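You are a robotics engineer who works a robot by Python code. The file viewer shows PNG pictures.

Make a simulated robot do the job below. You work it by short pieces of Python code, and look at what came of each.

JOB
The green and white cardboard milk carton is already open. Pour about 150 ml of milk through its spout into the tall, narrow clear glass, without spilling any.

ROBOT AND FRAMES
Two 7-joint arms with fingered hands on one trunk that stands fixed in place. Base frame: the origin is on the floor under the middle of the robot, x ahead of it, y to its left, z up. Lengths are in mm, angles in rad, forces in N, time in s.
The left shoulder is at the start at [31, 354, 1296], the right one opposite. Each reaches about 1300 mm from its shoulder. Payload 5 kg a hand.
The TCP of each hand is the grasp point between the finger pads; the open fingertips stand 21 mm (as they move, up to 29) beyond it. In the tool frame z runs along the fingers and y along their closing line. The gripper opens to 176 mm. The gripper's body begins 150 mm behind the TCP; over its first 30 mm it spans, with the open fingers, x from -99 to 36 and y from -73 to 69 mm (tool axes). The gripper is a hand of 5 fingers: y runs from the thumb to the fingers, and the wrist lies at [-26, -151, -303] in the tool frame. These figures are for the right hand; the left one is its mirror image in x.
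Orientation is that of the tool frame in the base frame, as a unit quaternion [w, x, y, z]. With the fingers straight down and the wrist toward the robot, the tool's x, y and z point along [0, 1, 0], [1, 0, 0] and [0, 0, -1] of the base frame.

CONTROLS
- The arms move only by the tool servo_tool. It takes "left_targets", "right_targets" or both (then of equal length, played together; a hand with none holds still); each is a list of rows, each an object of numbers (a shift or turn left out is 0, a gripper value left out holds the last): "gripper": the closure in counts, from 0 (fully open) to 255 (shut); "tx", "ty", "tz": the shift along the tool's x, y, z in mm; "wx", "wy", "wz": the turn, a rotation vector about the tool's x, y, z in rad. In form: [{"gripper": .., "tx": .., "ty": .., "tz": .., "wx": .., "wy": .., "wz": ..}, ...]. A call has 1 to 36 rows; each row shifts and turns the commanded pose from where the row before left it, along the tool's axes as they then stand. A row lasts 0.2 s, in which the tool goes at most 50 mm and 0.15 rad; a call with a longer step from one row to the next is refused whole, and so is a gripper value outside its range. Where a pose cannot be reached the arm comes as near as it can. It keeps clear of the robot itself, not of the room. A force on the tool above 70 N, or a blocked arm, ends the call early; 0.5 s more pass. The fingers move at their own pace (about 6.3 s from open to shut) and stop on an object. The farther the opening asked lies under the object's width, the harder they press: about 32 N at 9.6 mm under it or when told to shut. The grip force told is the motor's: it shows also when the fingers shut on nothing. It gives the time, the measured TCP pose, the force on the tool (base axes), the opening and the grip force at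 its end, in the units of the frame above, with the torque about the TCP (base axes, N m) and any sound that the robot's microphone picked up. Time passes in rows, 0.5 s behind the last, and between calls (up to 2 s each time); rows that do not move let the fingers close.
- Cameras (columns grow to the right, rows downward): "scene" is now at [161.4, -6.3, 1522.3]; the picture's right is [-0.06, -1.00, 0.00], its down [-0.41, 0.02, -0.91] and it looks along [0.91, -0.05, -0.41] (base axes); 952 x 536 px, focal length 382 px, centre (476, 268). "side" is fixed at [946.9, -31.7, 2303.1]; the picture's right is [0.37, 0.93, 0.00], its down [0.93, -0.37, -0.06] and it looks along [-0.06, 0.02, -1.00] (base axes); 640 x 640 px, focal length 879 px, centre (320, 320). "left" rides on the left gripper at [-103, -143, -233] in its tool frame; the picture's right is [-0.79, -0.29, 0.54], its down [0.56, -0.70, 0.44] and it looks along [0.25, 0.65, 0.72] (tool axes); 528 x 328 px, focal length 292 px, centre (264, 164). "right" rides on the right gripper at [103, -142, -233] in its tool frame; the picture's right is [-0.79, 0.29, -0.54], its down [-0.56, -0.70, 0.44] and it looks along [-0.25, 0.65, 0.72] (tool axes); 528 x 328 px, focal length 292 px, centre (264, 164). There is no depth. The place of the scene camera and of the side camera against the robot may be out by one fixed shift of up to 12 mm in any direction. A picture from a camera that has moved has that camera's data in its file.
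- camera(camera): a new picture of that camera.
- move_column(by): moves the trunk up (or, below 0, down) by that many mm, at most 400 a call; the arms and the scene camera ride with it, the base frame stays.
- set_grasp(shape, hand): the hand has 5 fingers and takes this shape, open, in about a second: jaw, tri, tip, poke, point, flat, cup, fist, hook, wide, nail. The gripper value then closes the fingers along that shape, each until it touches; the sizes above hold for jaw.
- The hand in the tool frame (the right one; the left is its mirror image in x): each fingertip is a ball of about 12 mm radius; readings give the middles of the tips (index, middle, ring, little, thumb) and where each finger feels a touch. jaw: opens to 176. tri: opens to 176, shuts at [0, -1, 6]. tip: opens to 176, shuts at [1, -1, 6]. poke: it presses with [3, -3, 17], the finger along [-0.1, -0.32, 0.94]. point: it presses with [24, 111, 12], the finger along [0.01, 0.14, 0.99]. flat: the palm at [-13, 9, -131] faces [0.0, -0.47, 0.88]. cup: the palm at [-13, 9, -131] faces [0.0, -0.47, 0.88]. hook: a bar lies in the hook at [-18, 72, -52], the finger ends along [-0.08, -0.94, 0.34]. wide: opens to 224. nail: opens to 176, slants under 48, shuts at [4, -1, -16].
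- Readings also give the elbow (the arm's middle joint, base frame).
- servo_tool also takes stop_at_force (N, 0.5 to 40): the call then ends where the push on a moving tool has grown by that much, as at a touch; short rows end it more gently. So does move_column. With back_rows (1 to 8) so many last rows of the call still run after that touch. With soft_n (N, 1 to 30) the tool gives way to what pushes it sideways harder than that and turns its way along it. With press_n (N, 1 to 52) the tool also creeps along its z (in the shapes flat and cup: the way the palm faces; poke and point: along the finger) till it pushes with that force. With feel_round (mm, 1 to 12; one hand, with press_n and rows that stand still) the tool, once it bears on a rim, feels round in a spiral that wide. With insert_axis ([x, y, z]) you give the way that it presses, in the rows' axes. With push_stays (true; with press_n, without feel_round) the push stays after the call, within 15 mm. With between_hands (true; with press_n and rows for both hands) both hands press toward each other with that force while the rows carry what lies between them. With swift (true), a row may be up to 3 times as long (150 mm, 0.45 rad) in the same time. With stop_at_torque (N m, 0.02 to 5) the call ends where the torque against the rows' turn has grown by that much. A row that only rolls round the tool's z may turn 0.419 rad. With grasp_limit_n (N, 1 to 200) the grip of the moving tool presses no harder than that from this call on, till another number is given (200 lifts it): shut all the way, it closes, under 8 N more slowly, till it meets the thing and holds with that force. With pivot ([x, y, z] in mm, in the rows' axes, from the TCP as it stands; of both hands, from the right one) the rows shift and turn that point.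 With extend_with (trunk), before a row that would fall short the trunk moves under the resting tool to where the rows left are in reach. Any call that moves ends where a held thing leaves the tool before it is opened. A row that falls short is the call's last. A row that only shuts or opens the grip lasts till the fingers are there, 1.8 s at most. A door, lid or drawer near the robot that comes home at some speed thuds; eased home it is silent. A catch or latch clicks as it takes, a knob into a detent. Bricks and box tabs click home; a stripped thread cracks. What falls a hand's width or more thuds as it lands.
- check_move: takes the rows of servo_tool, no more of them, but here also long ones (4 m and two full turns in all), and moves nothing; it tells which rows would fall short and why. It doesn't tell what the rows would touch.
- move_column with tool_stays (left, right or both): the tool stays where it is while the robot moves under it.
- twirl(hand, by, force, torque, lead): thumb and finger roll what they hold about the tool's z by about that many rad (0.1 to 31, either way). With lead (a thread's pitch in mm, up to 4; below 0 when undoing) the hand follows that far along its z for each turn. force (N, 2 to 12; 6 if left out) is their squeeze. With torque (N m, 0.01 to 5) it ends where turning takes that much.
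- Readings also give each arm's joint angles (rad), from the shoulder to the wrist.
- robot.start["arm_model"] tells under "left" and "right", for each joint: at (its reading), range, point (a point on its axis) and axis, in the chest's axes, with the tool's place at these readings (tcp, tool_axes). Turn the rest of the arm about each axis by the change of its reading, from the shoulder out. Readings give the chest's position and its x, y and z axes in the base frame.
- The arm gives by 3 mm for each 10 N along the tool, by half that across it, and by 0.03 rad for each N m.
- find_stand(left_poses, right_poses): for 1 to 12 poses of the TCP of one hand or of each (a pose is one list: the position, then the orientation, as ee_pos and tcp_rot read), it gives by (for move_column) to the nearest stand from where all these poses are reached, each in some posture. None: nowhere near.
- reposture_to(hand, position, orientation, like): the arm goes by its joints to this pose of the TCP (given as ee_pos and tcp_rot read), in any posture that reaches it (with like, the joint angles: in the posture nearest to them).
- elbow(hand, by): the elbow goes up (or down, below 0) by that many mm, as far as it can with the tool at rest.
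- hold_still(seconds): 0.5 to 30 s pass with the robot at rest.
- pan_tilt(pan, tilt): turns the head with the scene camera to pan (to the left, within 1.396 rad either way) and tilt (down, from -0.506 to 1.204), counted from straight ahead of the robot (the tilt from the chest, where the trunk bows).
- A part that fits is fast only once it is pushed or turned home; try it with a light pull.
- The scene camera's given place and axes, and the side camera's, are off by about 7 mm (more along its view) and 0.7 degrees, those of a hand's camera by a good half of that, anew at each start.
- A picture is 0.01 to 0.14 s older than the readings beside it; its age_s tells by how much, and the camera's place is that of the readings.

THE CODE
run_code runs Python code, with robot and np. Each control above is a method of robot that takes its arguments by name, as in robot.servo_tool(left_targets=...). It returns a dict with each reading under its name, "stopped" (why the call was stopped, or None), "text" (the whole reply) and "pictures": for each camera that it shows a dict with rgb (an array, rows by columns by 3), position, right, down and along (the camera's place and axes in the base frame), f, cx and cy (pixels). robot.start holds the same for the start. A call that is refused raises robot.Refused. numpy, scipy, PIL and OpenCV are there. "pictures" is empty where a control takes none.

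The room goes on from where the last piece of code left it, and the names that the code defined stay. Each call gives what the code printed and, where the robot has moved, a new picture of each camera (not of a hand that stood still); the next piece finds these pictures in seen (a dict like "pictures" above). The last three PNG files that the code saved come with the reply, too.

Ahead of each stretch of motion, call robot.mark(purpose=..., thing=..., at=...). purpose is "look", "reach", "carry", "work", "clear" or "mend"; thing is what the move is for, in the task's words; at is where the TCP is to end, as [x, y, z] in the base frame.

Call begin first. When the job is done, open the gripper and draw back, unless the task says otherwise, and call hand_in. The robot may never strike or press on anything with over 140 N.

Request:
begin()

```text
The code runs in /workdir/runs/start0.
clock: 0.0
left_ee_pos: [894.6, 253.2, 1310.6]
left_tcp_rot: [-0.001, 0.706, 0.708, 0.0]
left_force: [0.4, 0.3, -0.8]
left_torque: [0.0, -0.01, 0.03]
left_width: 175.8
left_gripper_force: 0.1
left_shape: jaw
left_fingertips: [[-10.3, 100.0, 5.9], [18.5, 100.2, 7.1], [48.2, 101.2, -0.4], [74.9, 98.0, -32.9], [-0.3, -100.7, 3.7]]
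left_joint angles: [1.436, 0.204, -0.417, 1.45, 0.476, -2.047, 0.428]
left_elbow: [523.7, 440.3, 1240.6]
right_ee_pos: [669.5, -354.0, 1237.0]
right_tcp_rot: [0.0, 0.708, 0.707, 0.0]
right_force: [0.2, -0.5, -0.2]
right_torque: [0.01, 0.0, 0.0]
right_width: 175.5
right_gripper_force: 0.1
right_shape: jaw
right_fingertips: [[11.6, 99.1, 6.7], [-19.1, 99.9, 7.2], [-48.0, 100.8, -0.7], [-75.2, 98.7, -31.7], [-0.2, -101.4, 3.5]]
right_joint angles: [1.34, 0.789, -0.602, 2.133, 1.119, -2.03, 0.922]
right_elbow: [391.1, -693.1, 1226.9]
trunk travel left (down, up): [-455.0, 346.0]
chest position: [30.3, -0.2, 1296.9]
chest axes: [[0.9982, -0.0002, -0.0599], [0.0002, 1.0, 0.0], [0.0599, 0.0, 0.9982]]
head pan, tilt: [-0.056, 0.407]
at 0 s; pictures: scene, right, left, side
```

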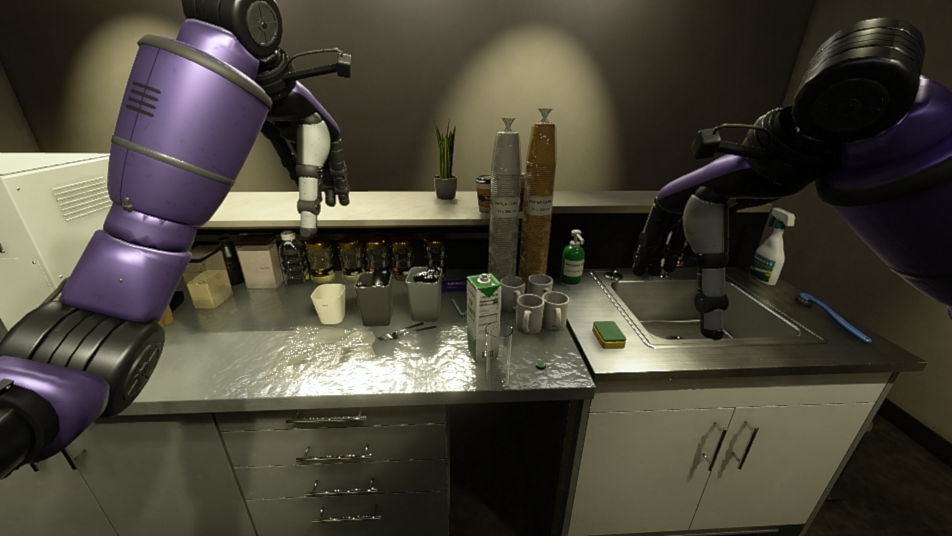

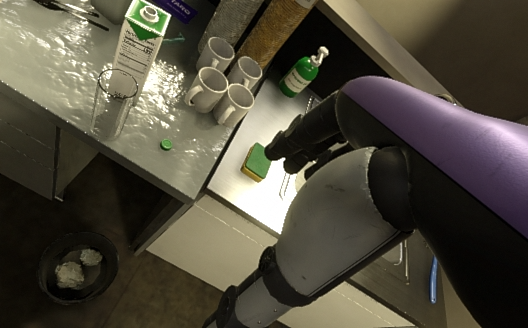

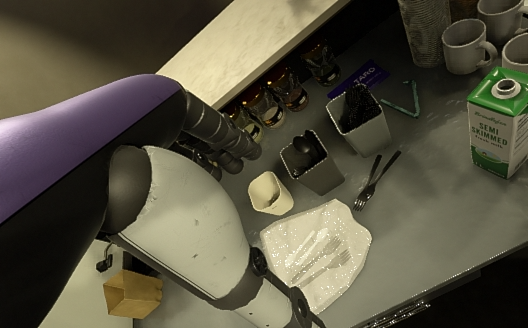

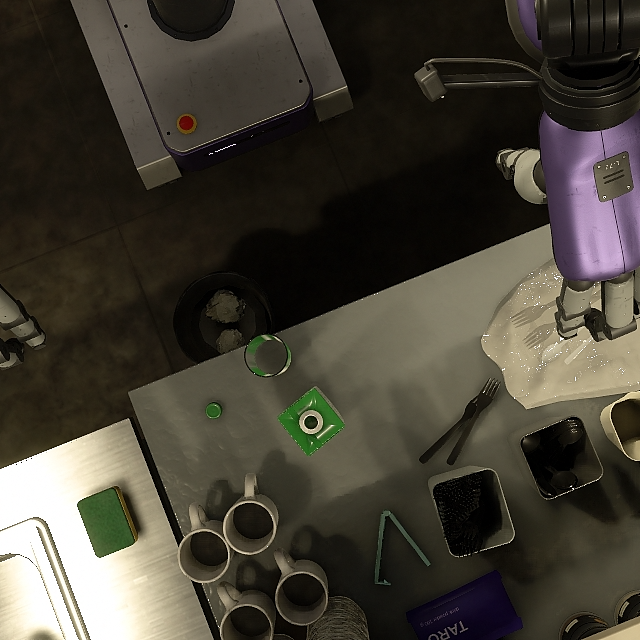

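```python
from PIL import Image
import json
P=robot.start['pictures']
for k,v in P.items():
    print(k,{a:(np.round(b,4).tolist() if a!='rgb' else b.shape) for a,b in v.items()})
print({k:v for k,v in robot.start.items() if k not in('pictures','text')})
def crop(p,box,s,name,grid=None):
    im=Image.fromarray(np.asarray(p['rgb']).astype(np.uint8)).crop(box)
    im=im.resize((im.width*s,im.height*s),Image.BICUBIC)
    im.save(name)
    return im
crop(P['scene'],(430,250,590,410),6,'a.png')
crop(P['side'],(200,310,380,490),6,'b.png')
crop(P['right'],(60,0,220,160),6,'c.png')
```

```text
scene {'position': [161.4, -6.3, 1522.3], 'right': [-0.0565, -0.9984, 0.0008], 'down': [-0.4088, 0.0224, -0.9124], 'along': [0.9109, -0.0519, -0.4094], 'f': 382.5, 'cx': 476.0, 'cy': 268.0, 'age_s': 0.032, 'rgb': (536, 952, 3)}
right {'position': [529.3, -250.1, 1469.1], 'right': [0.2873, -0.79, 0.5416], 'down': [-0.7026, -0.5582, -0.4413], 'along': [0.651, -0.2537, -0.7154], 'f': 291.7, 'cx': 264.0, 'cy': 164.0, 'age_s': 0.048, 'rgb': (328, 528, 3)}
left {'position': [753.5, 149.3, 1542.3], 'right': [-0.2882, -0.7891, -0.5425], 'down': [-0.7028, 0.5591, -0.4398], 'along': [0.6504, 0.2544, -0.7157], 'f': 291.7, 'cx': 264.0, 'cy': 164.0, 'age_s': 0.022, 'rgb': (328, 528, 3)}
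side {'position': [946.9, -31.7, 2303.1], 'right': [0.3733, 0.9277, 0.0], 'down': [0.926, -0.3727, -0.0608], 'along': [-0.0564, 0.0227, -0.9981], 'f': 879.2, 'cx': 320.0, 'cy': 320.0, 'age_s': 0.054, 'rgb': (640, 640, 3)}
{'stopped': None, 'clock': 0.0, 'left_ee_pos': [894.6, 253.2, 1310.6], 'left_tcp_rot': [-0.001, 0.706, 0.708, 0.0], 'left_force': [0.4, 0.3, -0.8], 'left_torque': [0.0, -0.01, 0.03], 'left_width': 175.8, 'left_gripper_force': 0.1, 'left_shape': 'jaw', 'left_fingertips': [[-10.3, 100.0, 5.9], [18.5, 100.2, 7.1], [48.2, 101.2, -0.4], [74.9, 98.0, -32.9], [-0.3, -100.7, 3.7]], 'left_joint angles': [1.436, 0.204, -0.417, 1.45, 0.476, -2.047, 0.428], 'left_elbow': [523.7, 440.3, 1240.6], 'right_ee_pos': [669.5, -354.0, 1237.0], 'right_tcp_rot': [0.0, 0.708, 0.707, 0.0], 'right_force': [0.2, -0.5, -0.2], 'right_torque': [0.01, 0.0, 0.0], 'right_width': 175.5, 'right_gripper_force': 0.1, 'right_shape': 'jaw', 'right_fingertips': [[11.6, 99.1, 6.7], [-19.1, 99.9, 7.2], [-48.0, 100.8, -0.7], [-75.2, 98.7, -31.7], [-0.2, -101.4, 3.5]], 'right_joint angles': [1.34, 0.789, -0.602, 2.133, 1.119, -2.03, 0.922], 'right_elbow': [391.1, -693.1, 1226.9], 'trunk travel left (down, up)': [-455.0, 346.0], 'chest position': [30.3, -0.2, 1296.9], 'chest axes': [[0.9982, -0.0002, -0.0599], [0.0002, 1.0, 0.0], [0.0599, 0.0, 0.9982]], 'head pan, tilt': [-0.056, 0.407], 'arm_model': {'left': {'at': [1.43571, 0.2042, -0.41731, 1.45019, 0.47595, -2.04657, 0.42813], 'range': [[-1.15192, 2.96706], [-0.40143, 2.56563], [-2.56563, 2.56563], [0.03491, 2.51327], [-2.86234, 2.86234], [-2.00713, 2.00713], [-3.00197, 3.00197]], 'point': [[1.1, 268.4, -0.3], [1.1, 354.1, -0.3], [146.7, 384.5, -17.9], [493.4, 440.8, -26.1], [573.3, 395.4, 95.0], [669.6, 279.6, 369.8], [705.8, 279.7, 328.4]],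 'axis': [[0.0, -1.0, 0.0], [0.1202, 0.0, 0.9928], [-0.9721, -0.2028, 0.1177], [0.1354, -0.8952, -0.4246], [-0.3071, 0.3696, -0.877], [-0.3112, -0.9099, -0.2744], [-0.6588, -0.0015, 0.7523]], 'slides': [False, False, False, False, False, False, False], 'tcp': [842.1, 253.9, 79.0], 'tool_axes': [[-0.0012, 1.0, 0.001], [0.9973, 0.0012, 0.0734], [0.0734, 0.0011, -0.9973]]}, 'right': {'at': [1.34129, 0.78959, -0.60196, 2.13209, 1.11806, -2.03052, 0.92206], 'range': [[-1.15192, 2.96706], [-0.40143, 2.56563], [-2.56563, 2.56563], [0.03491, 2.51327], [-2.86234, 2.86234], [-2.00713, 2.00713], [-3.00197, 3.00197]], 'point': [[1.1, -268.4, -0.3], [1.1, -354.1, -0.3], [104.1, -460.5, -22.8], [365.4, -694.0, -48.9], [414.9, -602.7, 62.1], [451.1, -378.5, 278.1], [487.3, -378.7, 236.7]], 'axis': [[0.0, -1.0, 0.0], [-0.2133, 0.0, -0.977], [0.6879, -0.7101, -0.1502], [-0.451, -0.5804, 0.6781], [0.1153, 0.7155, 0.689], [0.5986, -0.6036, 0.5266], [0.6593, -0.0022, -0.7519]], 'slides': [False, False, False, False, False, False, False], 'tcp': [623.8, -353.1, -12.7], 'tool_axes': [[0.0009, 1.0, -0.0021], [0.9973, -0.0008, 0.074], [0.074, -0.0021, -0.9973]]}}}
at 0 s; pictures: a.png, b.png, c.png
```

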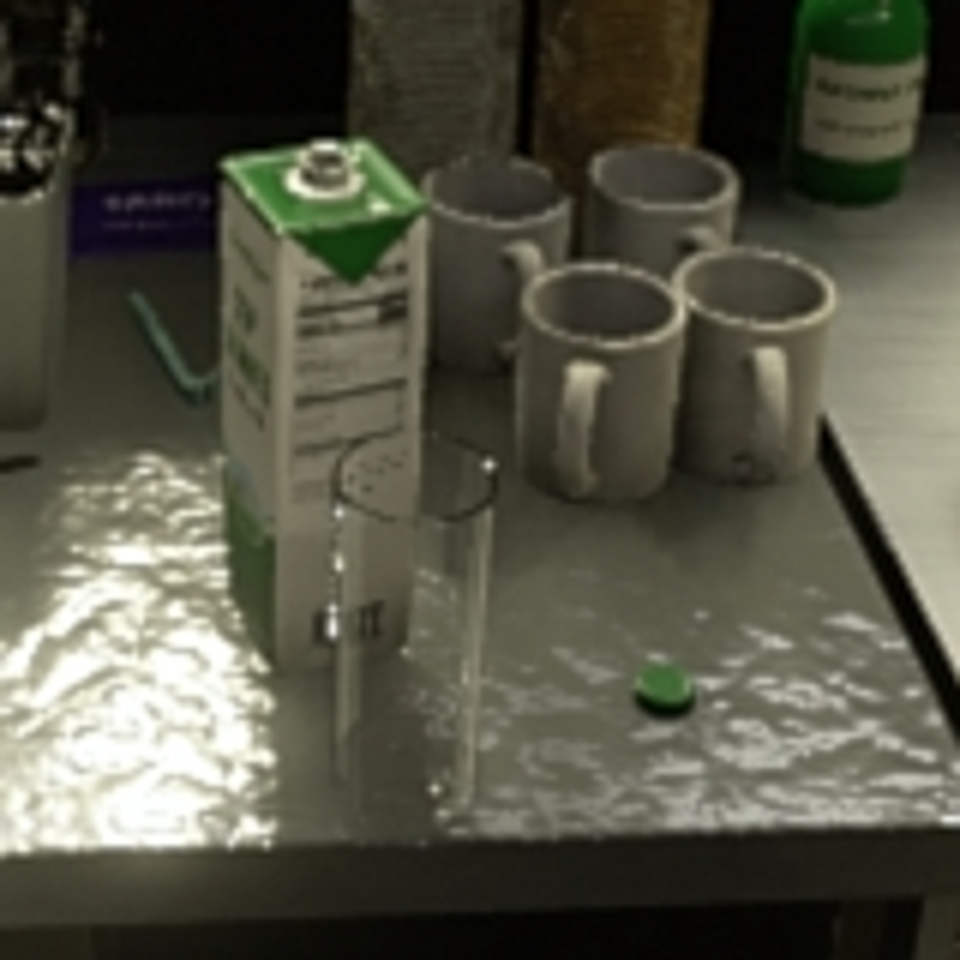

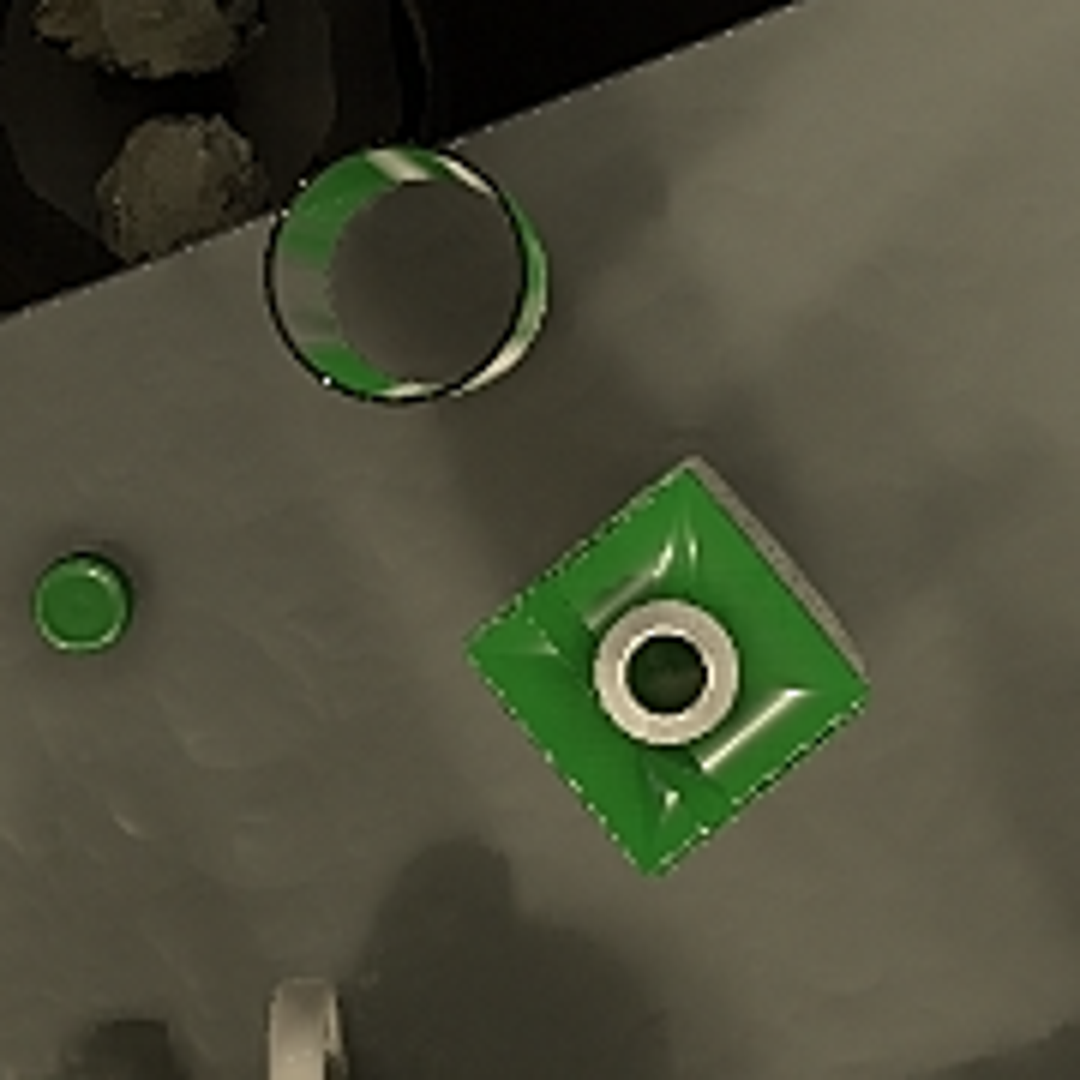

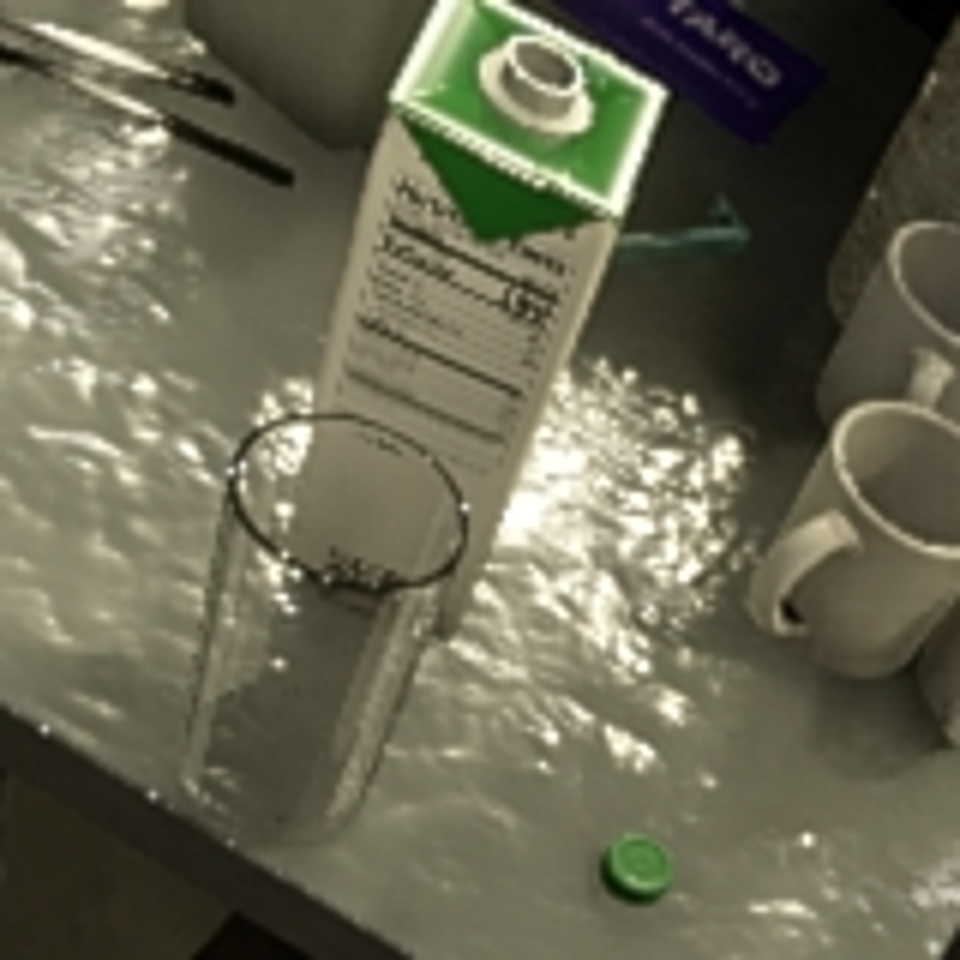

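```python
def avgpic(cam,n=6):
    ps=[robot.camera(camera=cam)['pictures'][cam] for _ in range(n)]
    p=dict(ps[0]); p['rgb']=np.mean([np.asarray(q['rgb'],float) for q in ps],0)
    return p
def crop(p,box,s,name,gamma=1.0):
    a=np.asarray(p['rgb'],float)
    a=255*(a/255)**gamma
    im=Image.fromarray(a.clip(0,255).astype(np.uint8)).crop(box)
    im=im.resize((im.width*s,im.height*s),Image.BICUBIC)
    im.save(name)
    return im
P0={c:avgpic(c) for c in ['scene','side','left','right']}
print(robot.camera(camera='scene')['text'])
crop(P0['left'],(448,55,528,185),8,'a.png',0.8)
crop(P0['scene'],(455,265,535,395),8,'b.png',0.8)
crop(P0['right'],(80,0,180,150),8,'c.png',0.8)
```

```text
taken
at 0 s; pictures: a.png, b.png, c.png
```

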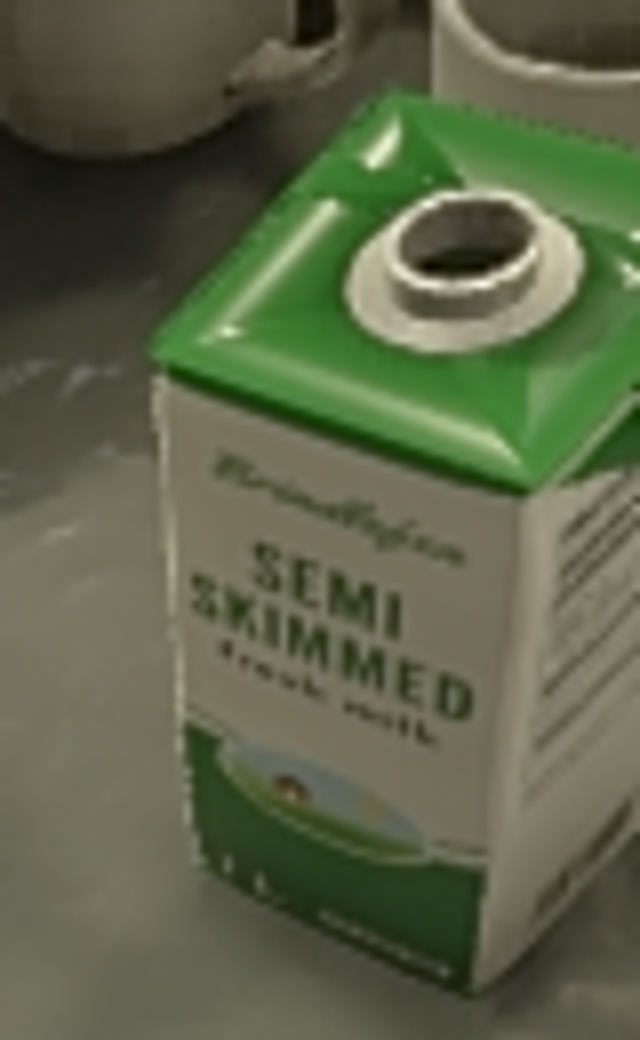

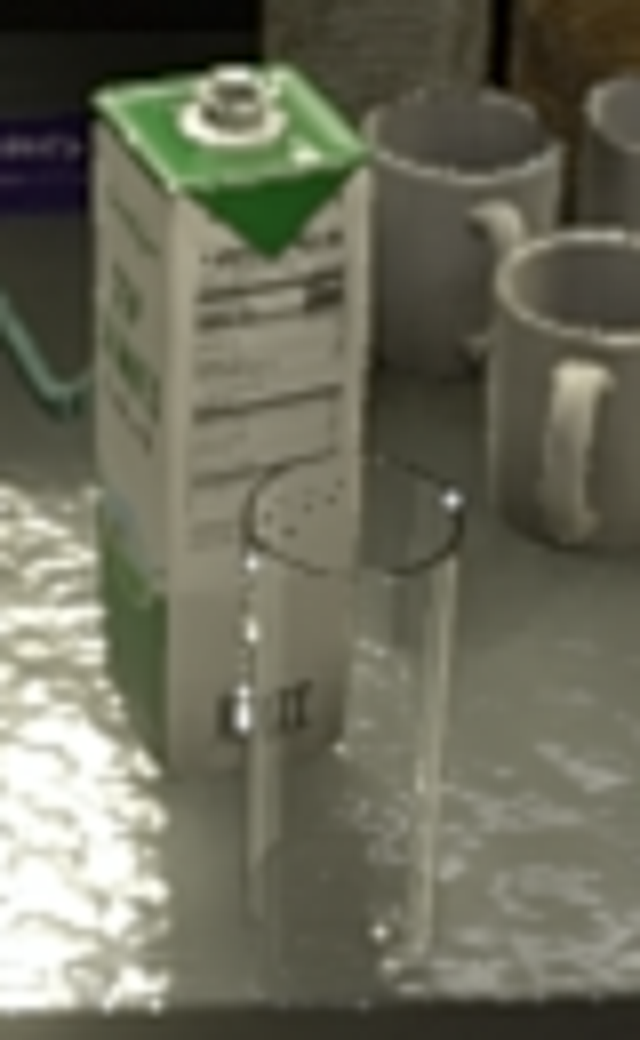

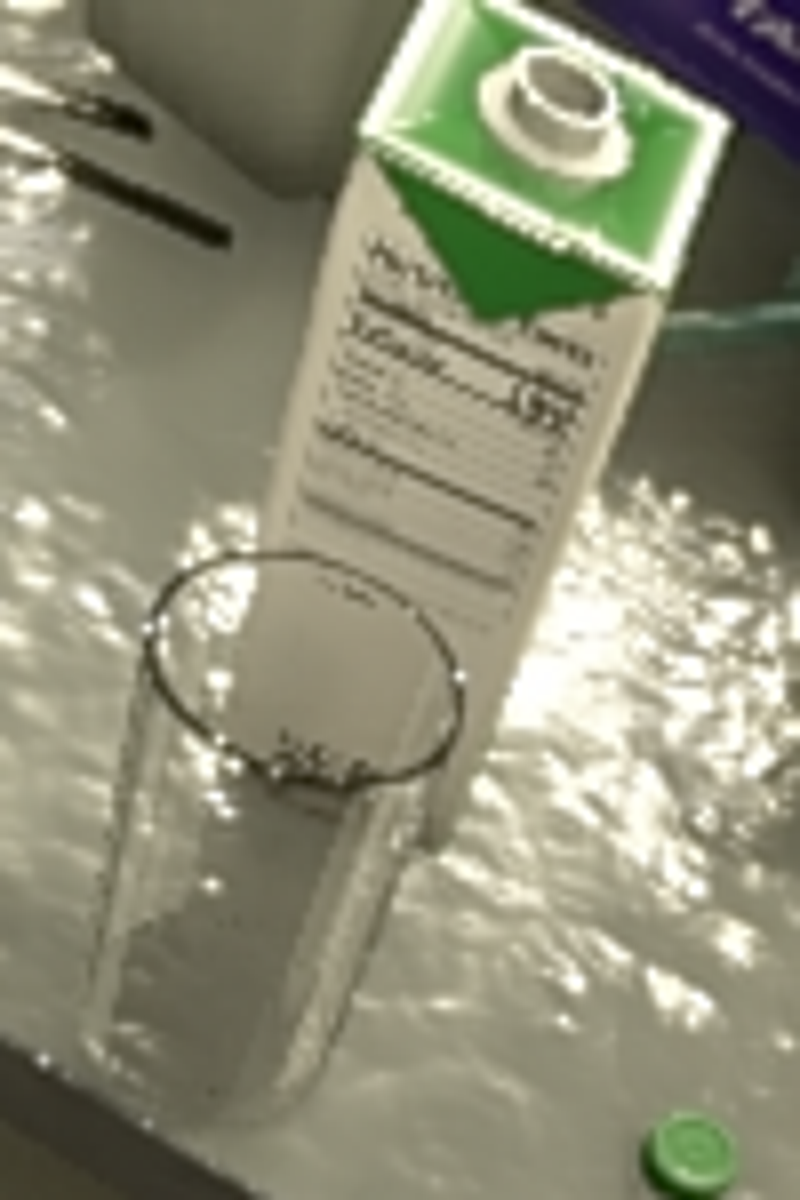

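```python
from scipy.spatial.transform import Rotation as Rot
from scipy.optimize import least_squares
def camR(p): return np.array([p['right'],p['down'],p['along']],float).T
def proj(p,X,d=None):
    R=camR(p); c=np.array(p['position'],float)
    if d is not None:
        c=c+R@d[:3]; R=R@Rot.from_rotvec(d[3:6]).as_matrix()
    q=(np.asarray(X,float)-c)@R
    return np.stack([p['cx']+p['f']*q[...,0]/q[...,2],p['cy']+p['f']*q[...,1]/q[...,2]],-1)
def ray(p,uv,d=None):
    R=camR(p); c=np.array(p['position'],float)
    if d is not None:
        c=c+R@d[:3]; R=R@Rot.from_rotvec(d[3:6]).as_matrix()
    v=R@np.array([(uv[0]-p['cx'])/p['f'],(uv[1]-p['cy'])/p['f'],1]); return c,v/np.linalg.norm(v)
def onz(p,uv,z,d=None):
    c,v=ray(p,uv,d); return c+v*(z-c[2])/v[2]
def tri(obs):
    A=np.zeros((3,3));b=np.zeros(3)
    for o in obs:
        c,v=ray(*o); M=np.eye(3)-np.outer(v,v);A+=M;b+=M@c
    X=np.linalg.solve(A,b)
    return X,[np.round(proj(o[0],X,*o[2:])-o[1],1) for o in obs]
sc=lambda u,v:(455+u/8,265+v/8); sd=lambda u,v:(200+u/6,310+v/6); rt=lambda u,v:(80+u/8,v/8); lf=lambda u,v:(448+u/8,55+v/8)
OBS={
'A':dict(scene=sc(176,192),side=sd(684,463),right=rt(358,132),left=lf(530,488)),
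'B':dict(scene=sc(372,156),side=sd(463,648),right=rt(668,292)),
'C':dict(scene=sc(286,64),side=sd(654,881),right=rt(733,122),left=lf(395,90)),
'D':dict(scene=sc(92,99),side=sd(870,693),left=lf(150,355)),
'S':dict(scene=sc(233,86),side=sd(665,675),right=rt(565,85),left=lf(466,236)),
'Ab':dict(scene=sc(168,775),left=lf(475,995)),
'Bb':dict(scene=sc(345,745),right=rt(440,850)),
'G':dict(scene=sc(355,515),side=sd(396,275),right=rt(305,668)),
'cap':dict(scene=(430+665/6,250+683/6),side=sd(83,603),right=rt(690,1145)),
'mug1':dict(scene=(430+603/6,250+303/6),side=(250.5,525.5),right=(212,79.5),left=(520,50)),
'mug2':dict(scene=(430+755/6,250+287/6),side=(203.5,555.5),right=(240,96)),
'mug3':dict(scene=(430+496/6,250+188/6),side=(301,587),right=(221,48),left=(465,32)),
}
OBS['mug1'].pop('left')
for k,o in OBS.items():
    X,e=tri([(P0[c],uv) for c,uv in o.items()]); print(k,np.round(X,1),dict(zip(o,[x.tolist() for x in e])))
crop(P0['side'],(110,370,350,640),4,'a.png',0.8)
crop(P0['right'],(150,10,310,220),5,'b.png',0.8)
crop(P0['scene'],(480,255,640,405),6,'c.png',0.8)
```

```text
A [ 958.4  -51.2 1105.5] {'scene': [-1.2, 1.7], 'side': [-4.2, -0.3], 'right': [1.6, -2.9], 'left': [-1.9, 0.7]}
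B [ 979.9 -112.1 1104. ] {'scene': [-1.0, 2.0], 'side': [-3.0, 0.3], 'right': [0.9, -3.1]}
C [1041.7  -93.  1106.3] {'scene': [-0.4, 2.0], 'side': [-4.9, -1.1], 'right': [1.0, -2.9], 'left': [-3.7, 0.3]}
D [1021.2  -30.3 1109.7] {'scene': [-0.5, 0.4], 'side': [-3.5, -1.2], 'left': [-3.4, -0.8]}
S [ 999.4  -72.1 1118.5] {'scene': [-0.7, 2.3], 'side': [-4.2, -1.3], 'right': [2.0, -3.3], 'left': [-3.0, 0.5]}
Ab [953.5 -51.6 903.4] {'scene': [-0.0, 0.0], 'left': [0.1, -0.1]}
Bb [ 967.8 -112.2  899. ] {'scene': [0.8, 0.8], 'right': [-0.3, -1.4]}
G [ 891.7  -98.5 1033.4] {'scene': [-1.2, 2.6], 'side': [-3.2, -0.5], 'right': [1.7, -3.7]}
cap [ 936.2 -214.2  897.6] {'scene': [-0.6, 2.0], 'side': [-2.8, -0.3], 'right': [0.8, -2.7]}
mug1 [1115.2 -214.9  980.1] {'scene': [-1.1, 2.3], 'side': [-2.6, -0.6], 'right': [1.8, -2.5]}
mug2 [1130.6 -294.4  978.7] {'scene': [-0.5, 2.0], 'side': [-1.4, -0.8], 'right': [1.6, -2.2]}
mug3 [1225.7 -181.1  991.5] {'scene': [-0.2, 1.2], 'side': [-4.6, 1.3], 'right': [0.6, -2.9], 'left': [-0.9, 2.3]}
at 0 s; pictures: a.png, b.png, c.png
```

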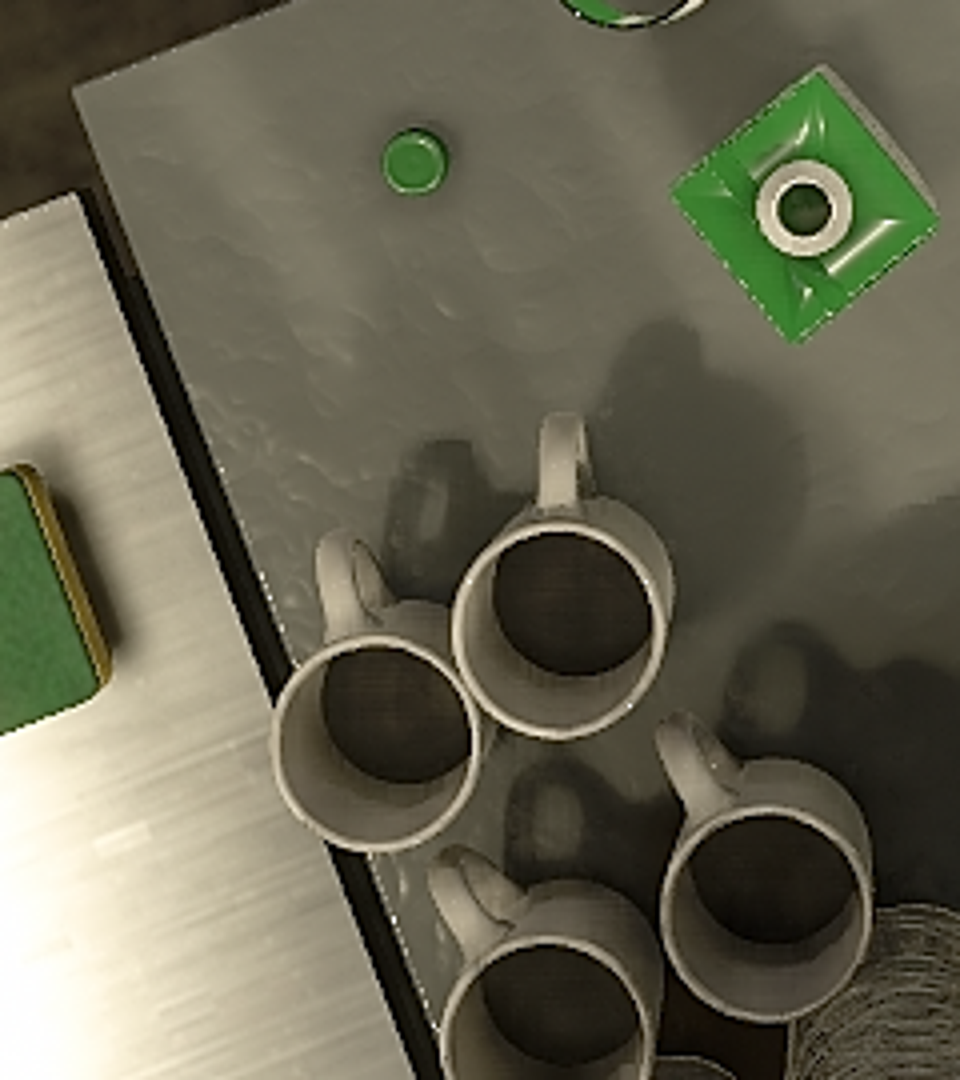

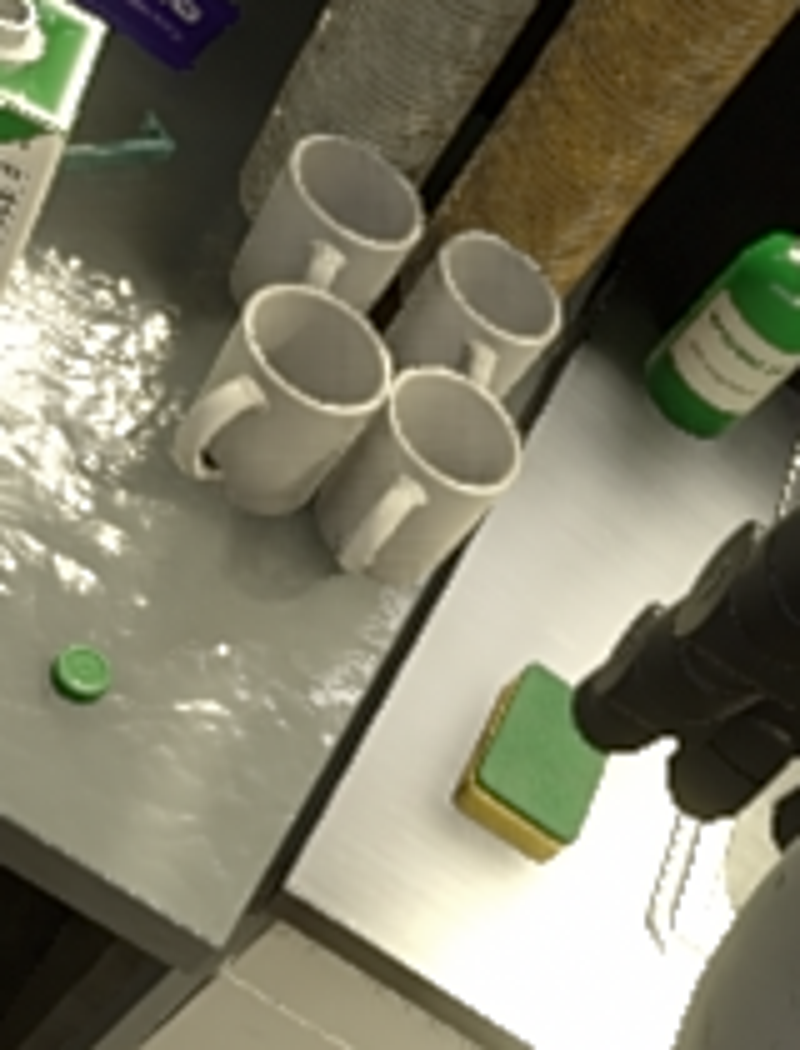

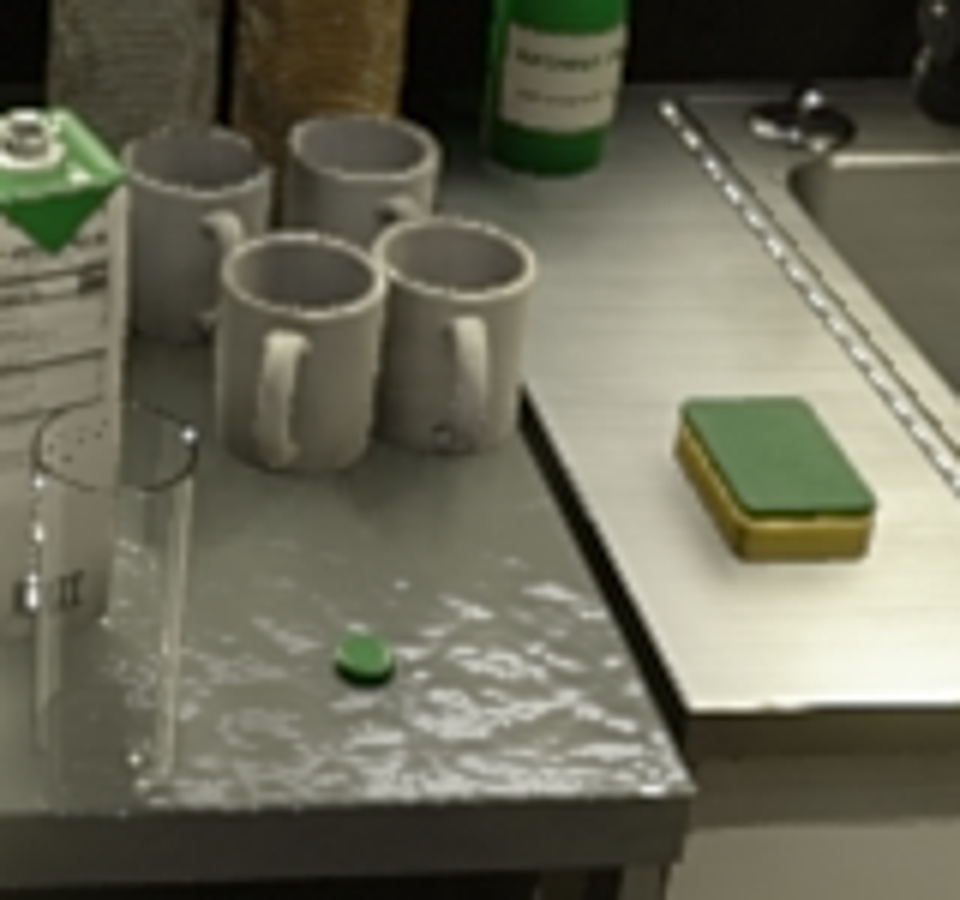

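```python
from PIL import ImageDraw
def q2R(q): return Rot.from_quat([q[1],q[2],q[3],q[0]]).as_matrix()
def R2q(R):
    q=Rot.from_matrix(R).as_quat(); return [float(q[3]),float(q[0]),float(q[1]),float(q[2])]
def pose(r,h): return np.array(r[h+'_ee_pos'],float),q2R(r[h+'_tcp_rot'])
def tips(r,h):
    p,R=pose(r,h); return p+np.array(r[h+'_fingertips'])@R.T
def overlay(p,box,s,name,pts=(),lines=(),d=None,gamma=0.7,rad=None):
    im=crop(p,box,s,name,gamma); dr=ImageDraw.Draw(im)
    for X in pts:
        u=(proj(p,X,d)-box[:2])*s
        r=3 if rad is None else s*p['f']*rad/((np.array(X)-p['position'])@np.array(p['along']))
        dr.ellipse([u[0]-r,u[1]-r,u[0]+r,u[1]+r],outline=(255,0,0))
    for L in lines:
        u=(proj(p,np.array(L),d)-box[:2])*s
        dr.line([tuple(x) for x in u],fill=(255,0,255),width=1)
    im.save(name); return im
r0=robot.start
T=np.vstack([tips(r0,'left'),tips(r0,'right')])
def cat(ims,name):
    W=sum(i.width for i in ims);H=max(i.height for i in ims);o=Image.new('RGB',(W,H));x=0
    for i in ims:o.paste(i,(x,0));x+=i.width
    o.save(name)
cat([overlay(P0['scene'],(280,160,360,250),8,'t.jpg',T,rad=12),overlay(P0['scene'],(620,230,740,350),7,'t.jpg',T,rad=12)],'a.png')
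cat([overlay(P0['side'],(480,130,560,210),7,'t.jpg',T,rad=12),overlay(P0['side'],(540,270,640,360),6,'t.jpg',T,rad=12),overlay(P0['side'],(0,290,60,380),7,'t.jpg',T,rad=12)],'b.png')
cat([overlay(P0['left'],(150,100,330,328),4,'t.jpg',T[:5],rad=12),overlay(P0['right'],(180,100,360,328),4,'t.jpg',T[5:],rad=12)],'c.png')
```

```text
at 0 s; pictures: a.png, b.png, c.png
```

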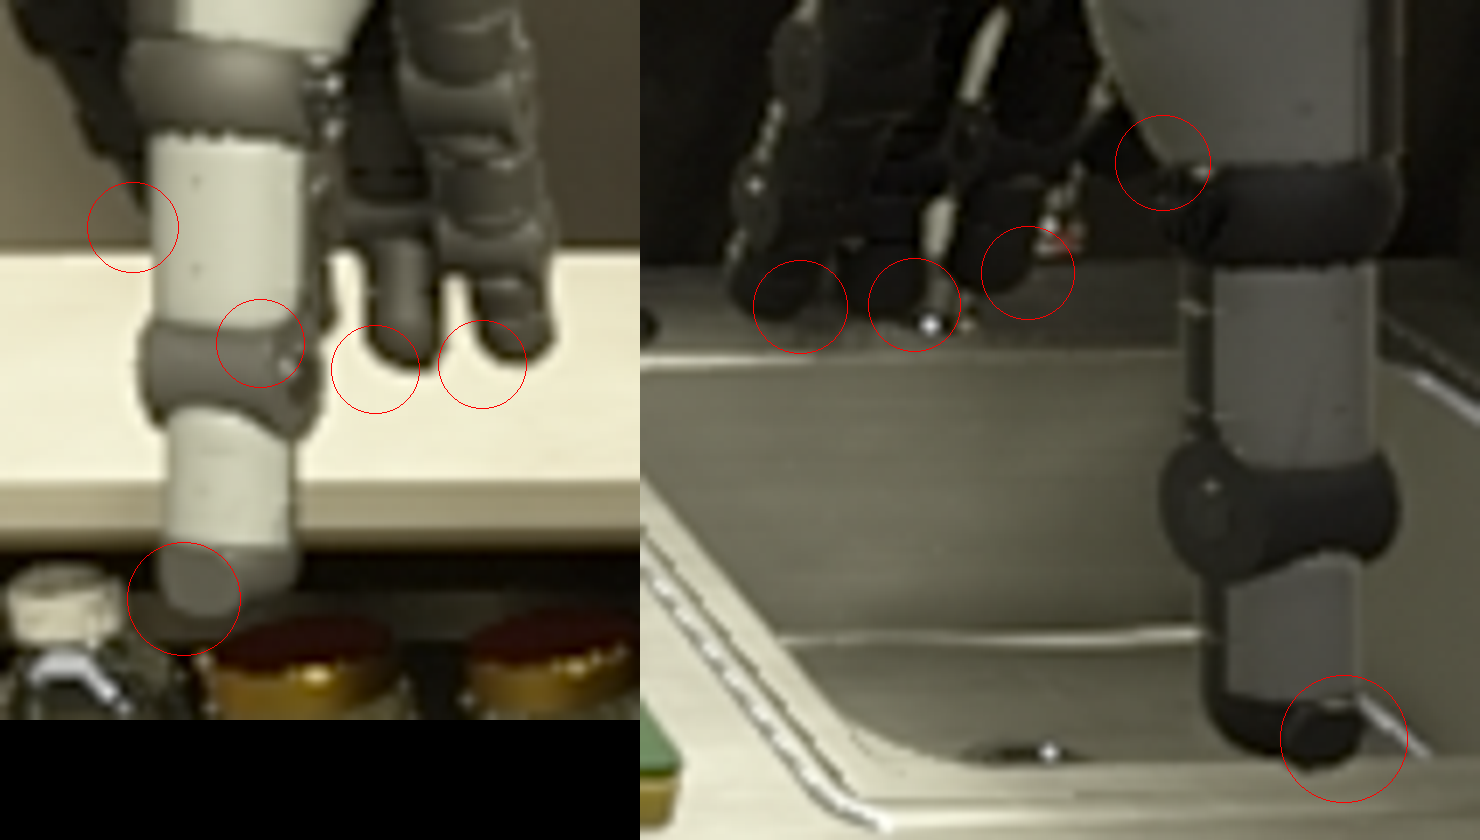

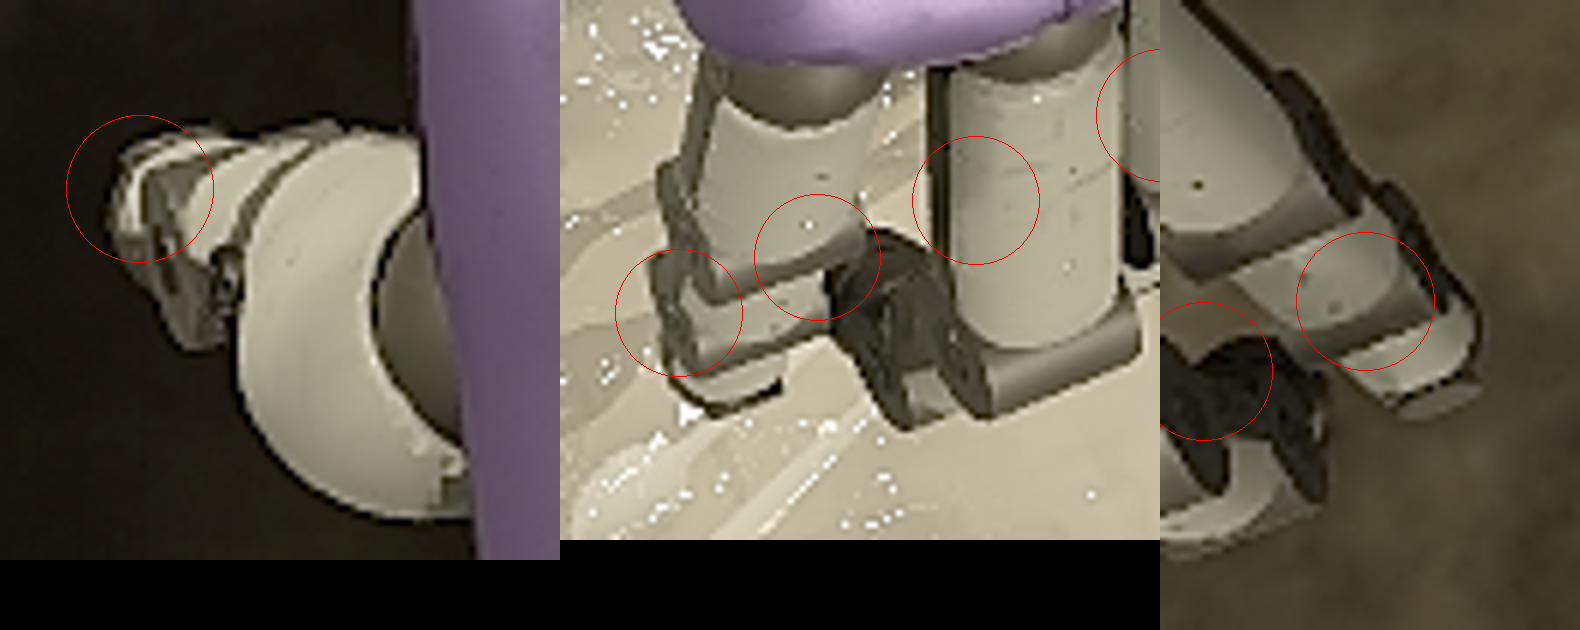

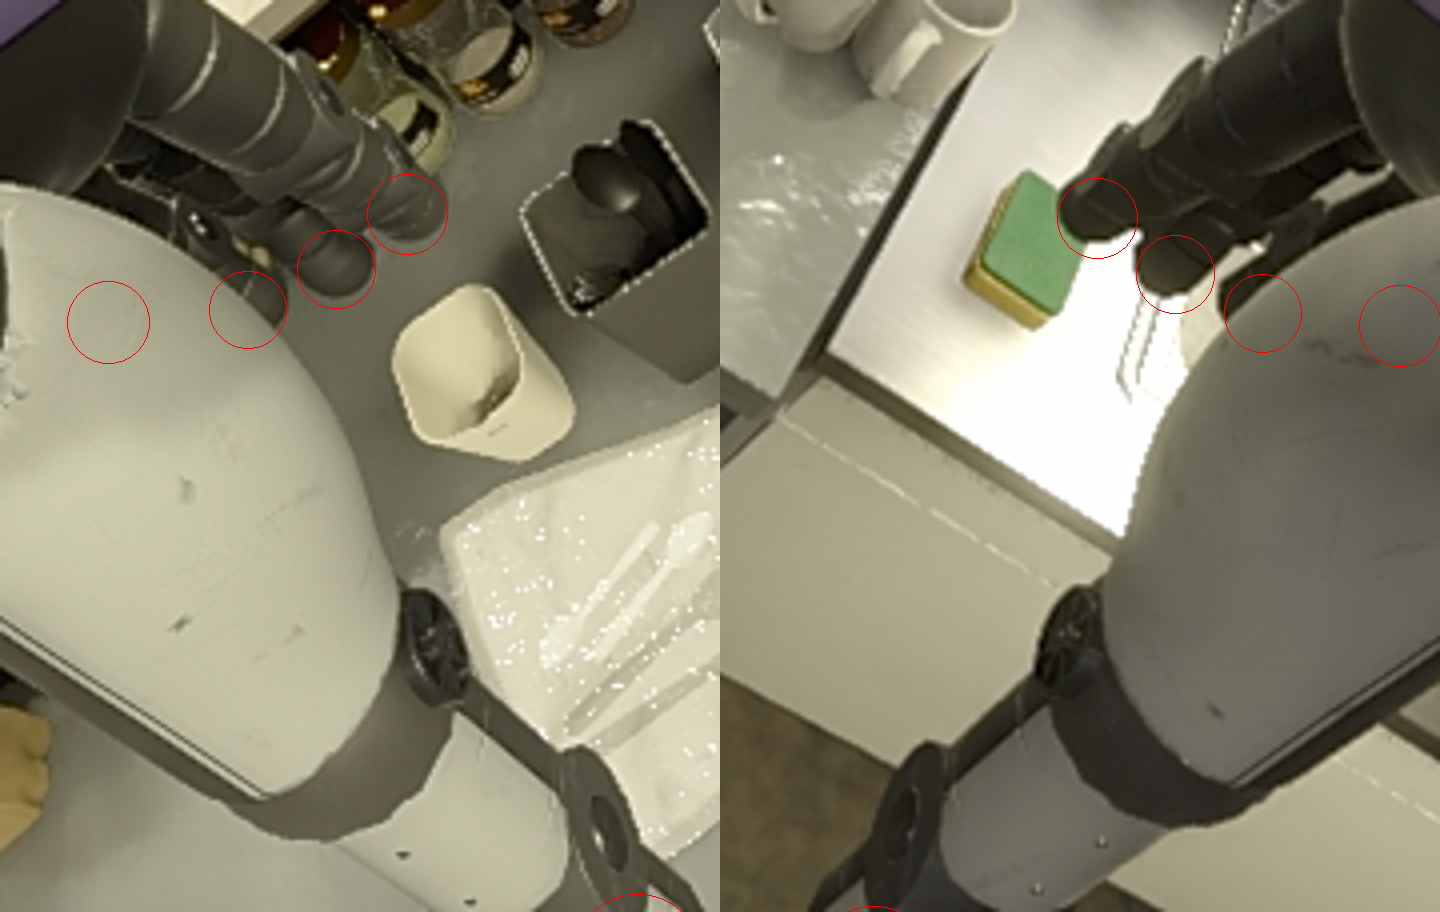

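```python
crop(P0['side'],(360,360,640,640),4,'a.png',0.6)
crop(P0['left'],(235,0,528,230),4,'b.png',0.6)
crop(P0['scene'],(295,255,485,355),7,'c.png',0.6)
```

```text
at 0 s; pictures: a.png, b.png, c.png
```

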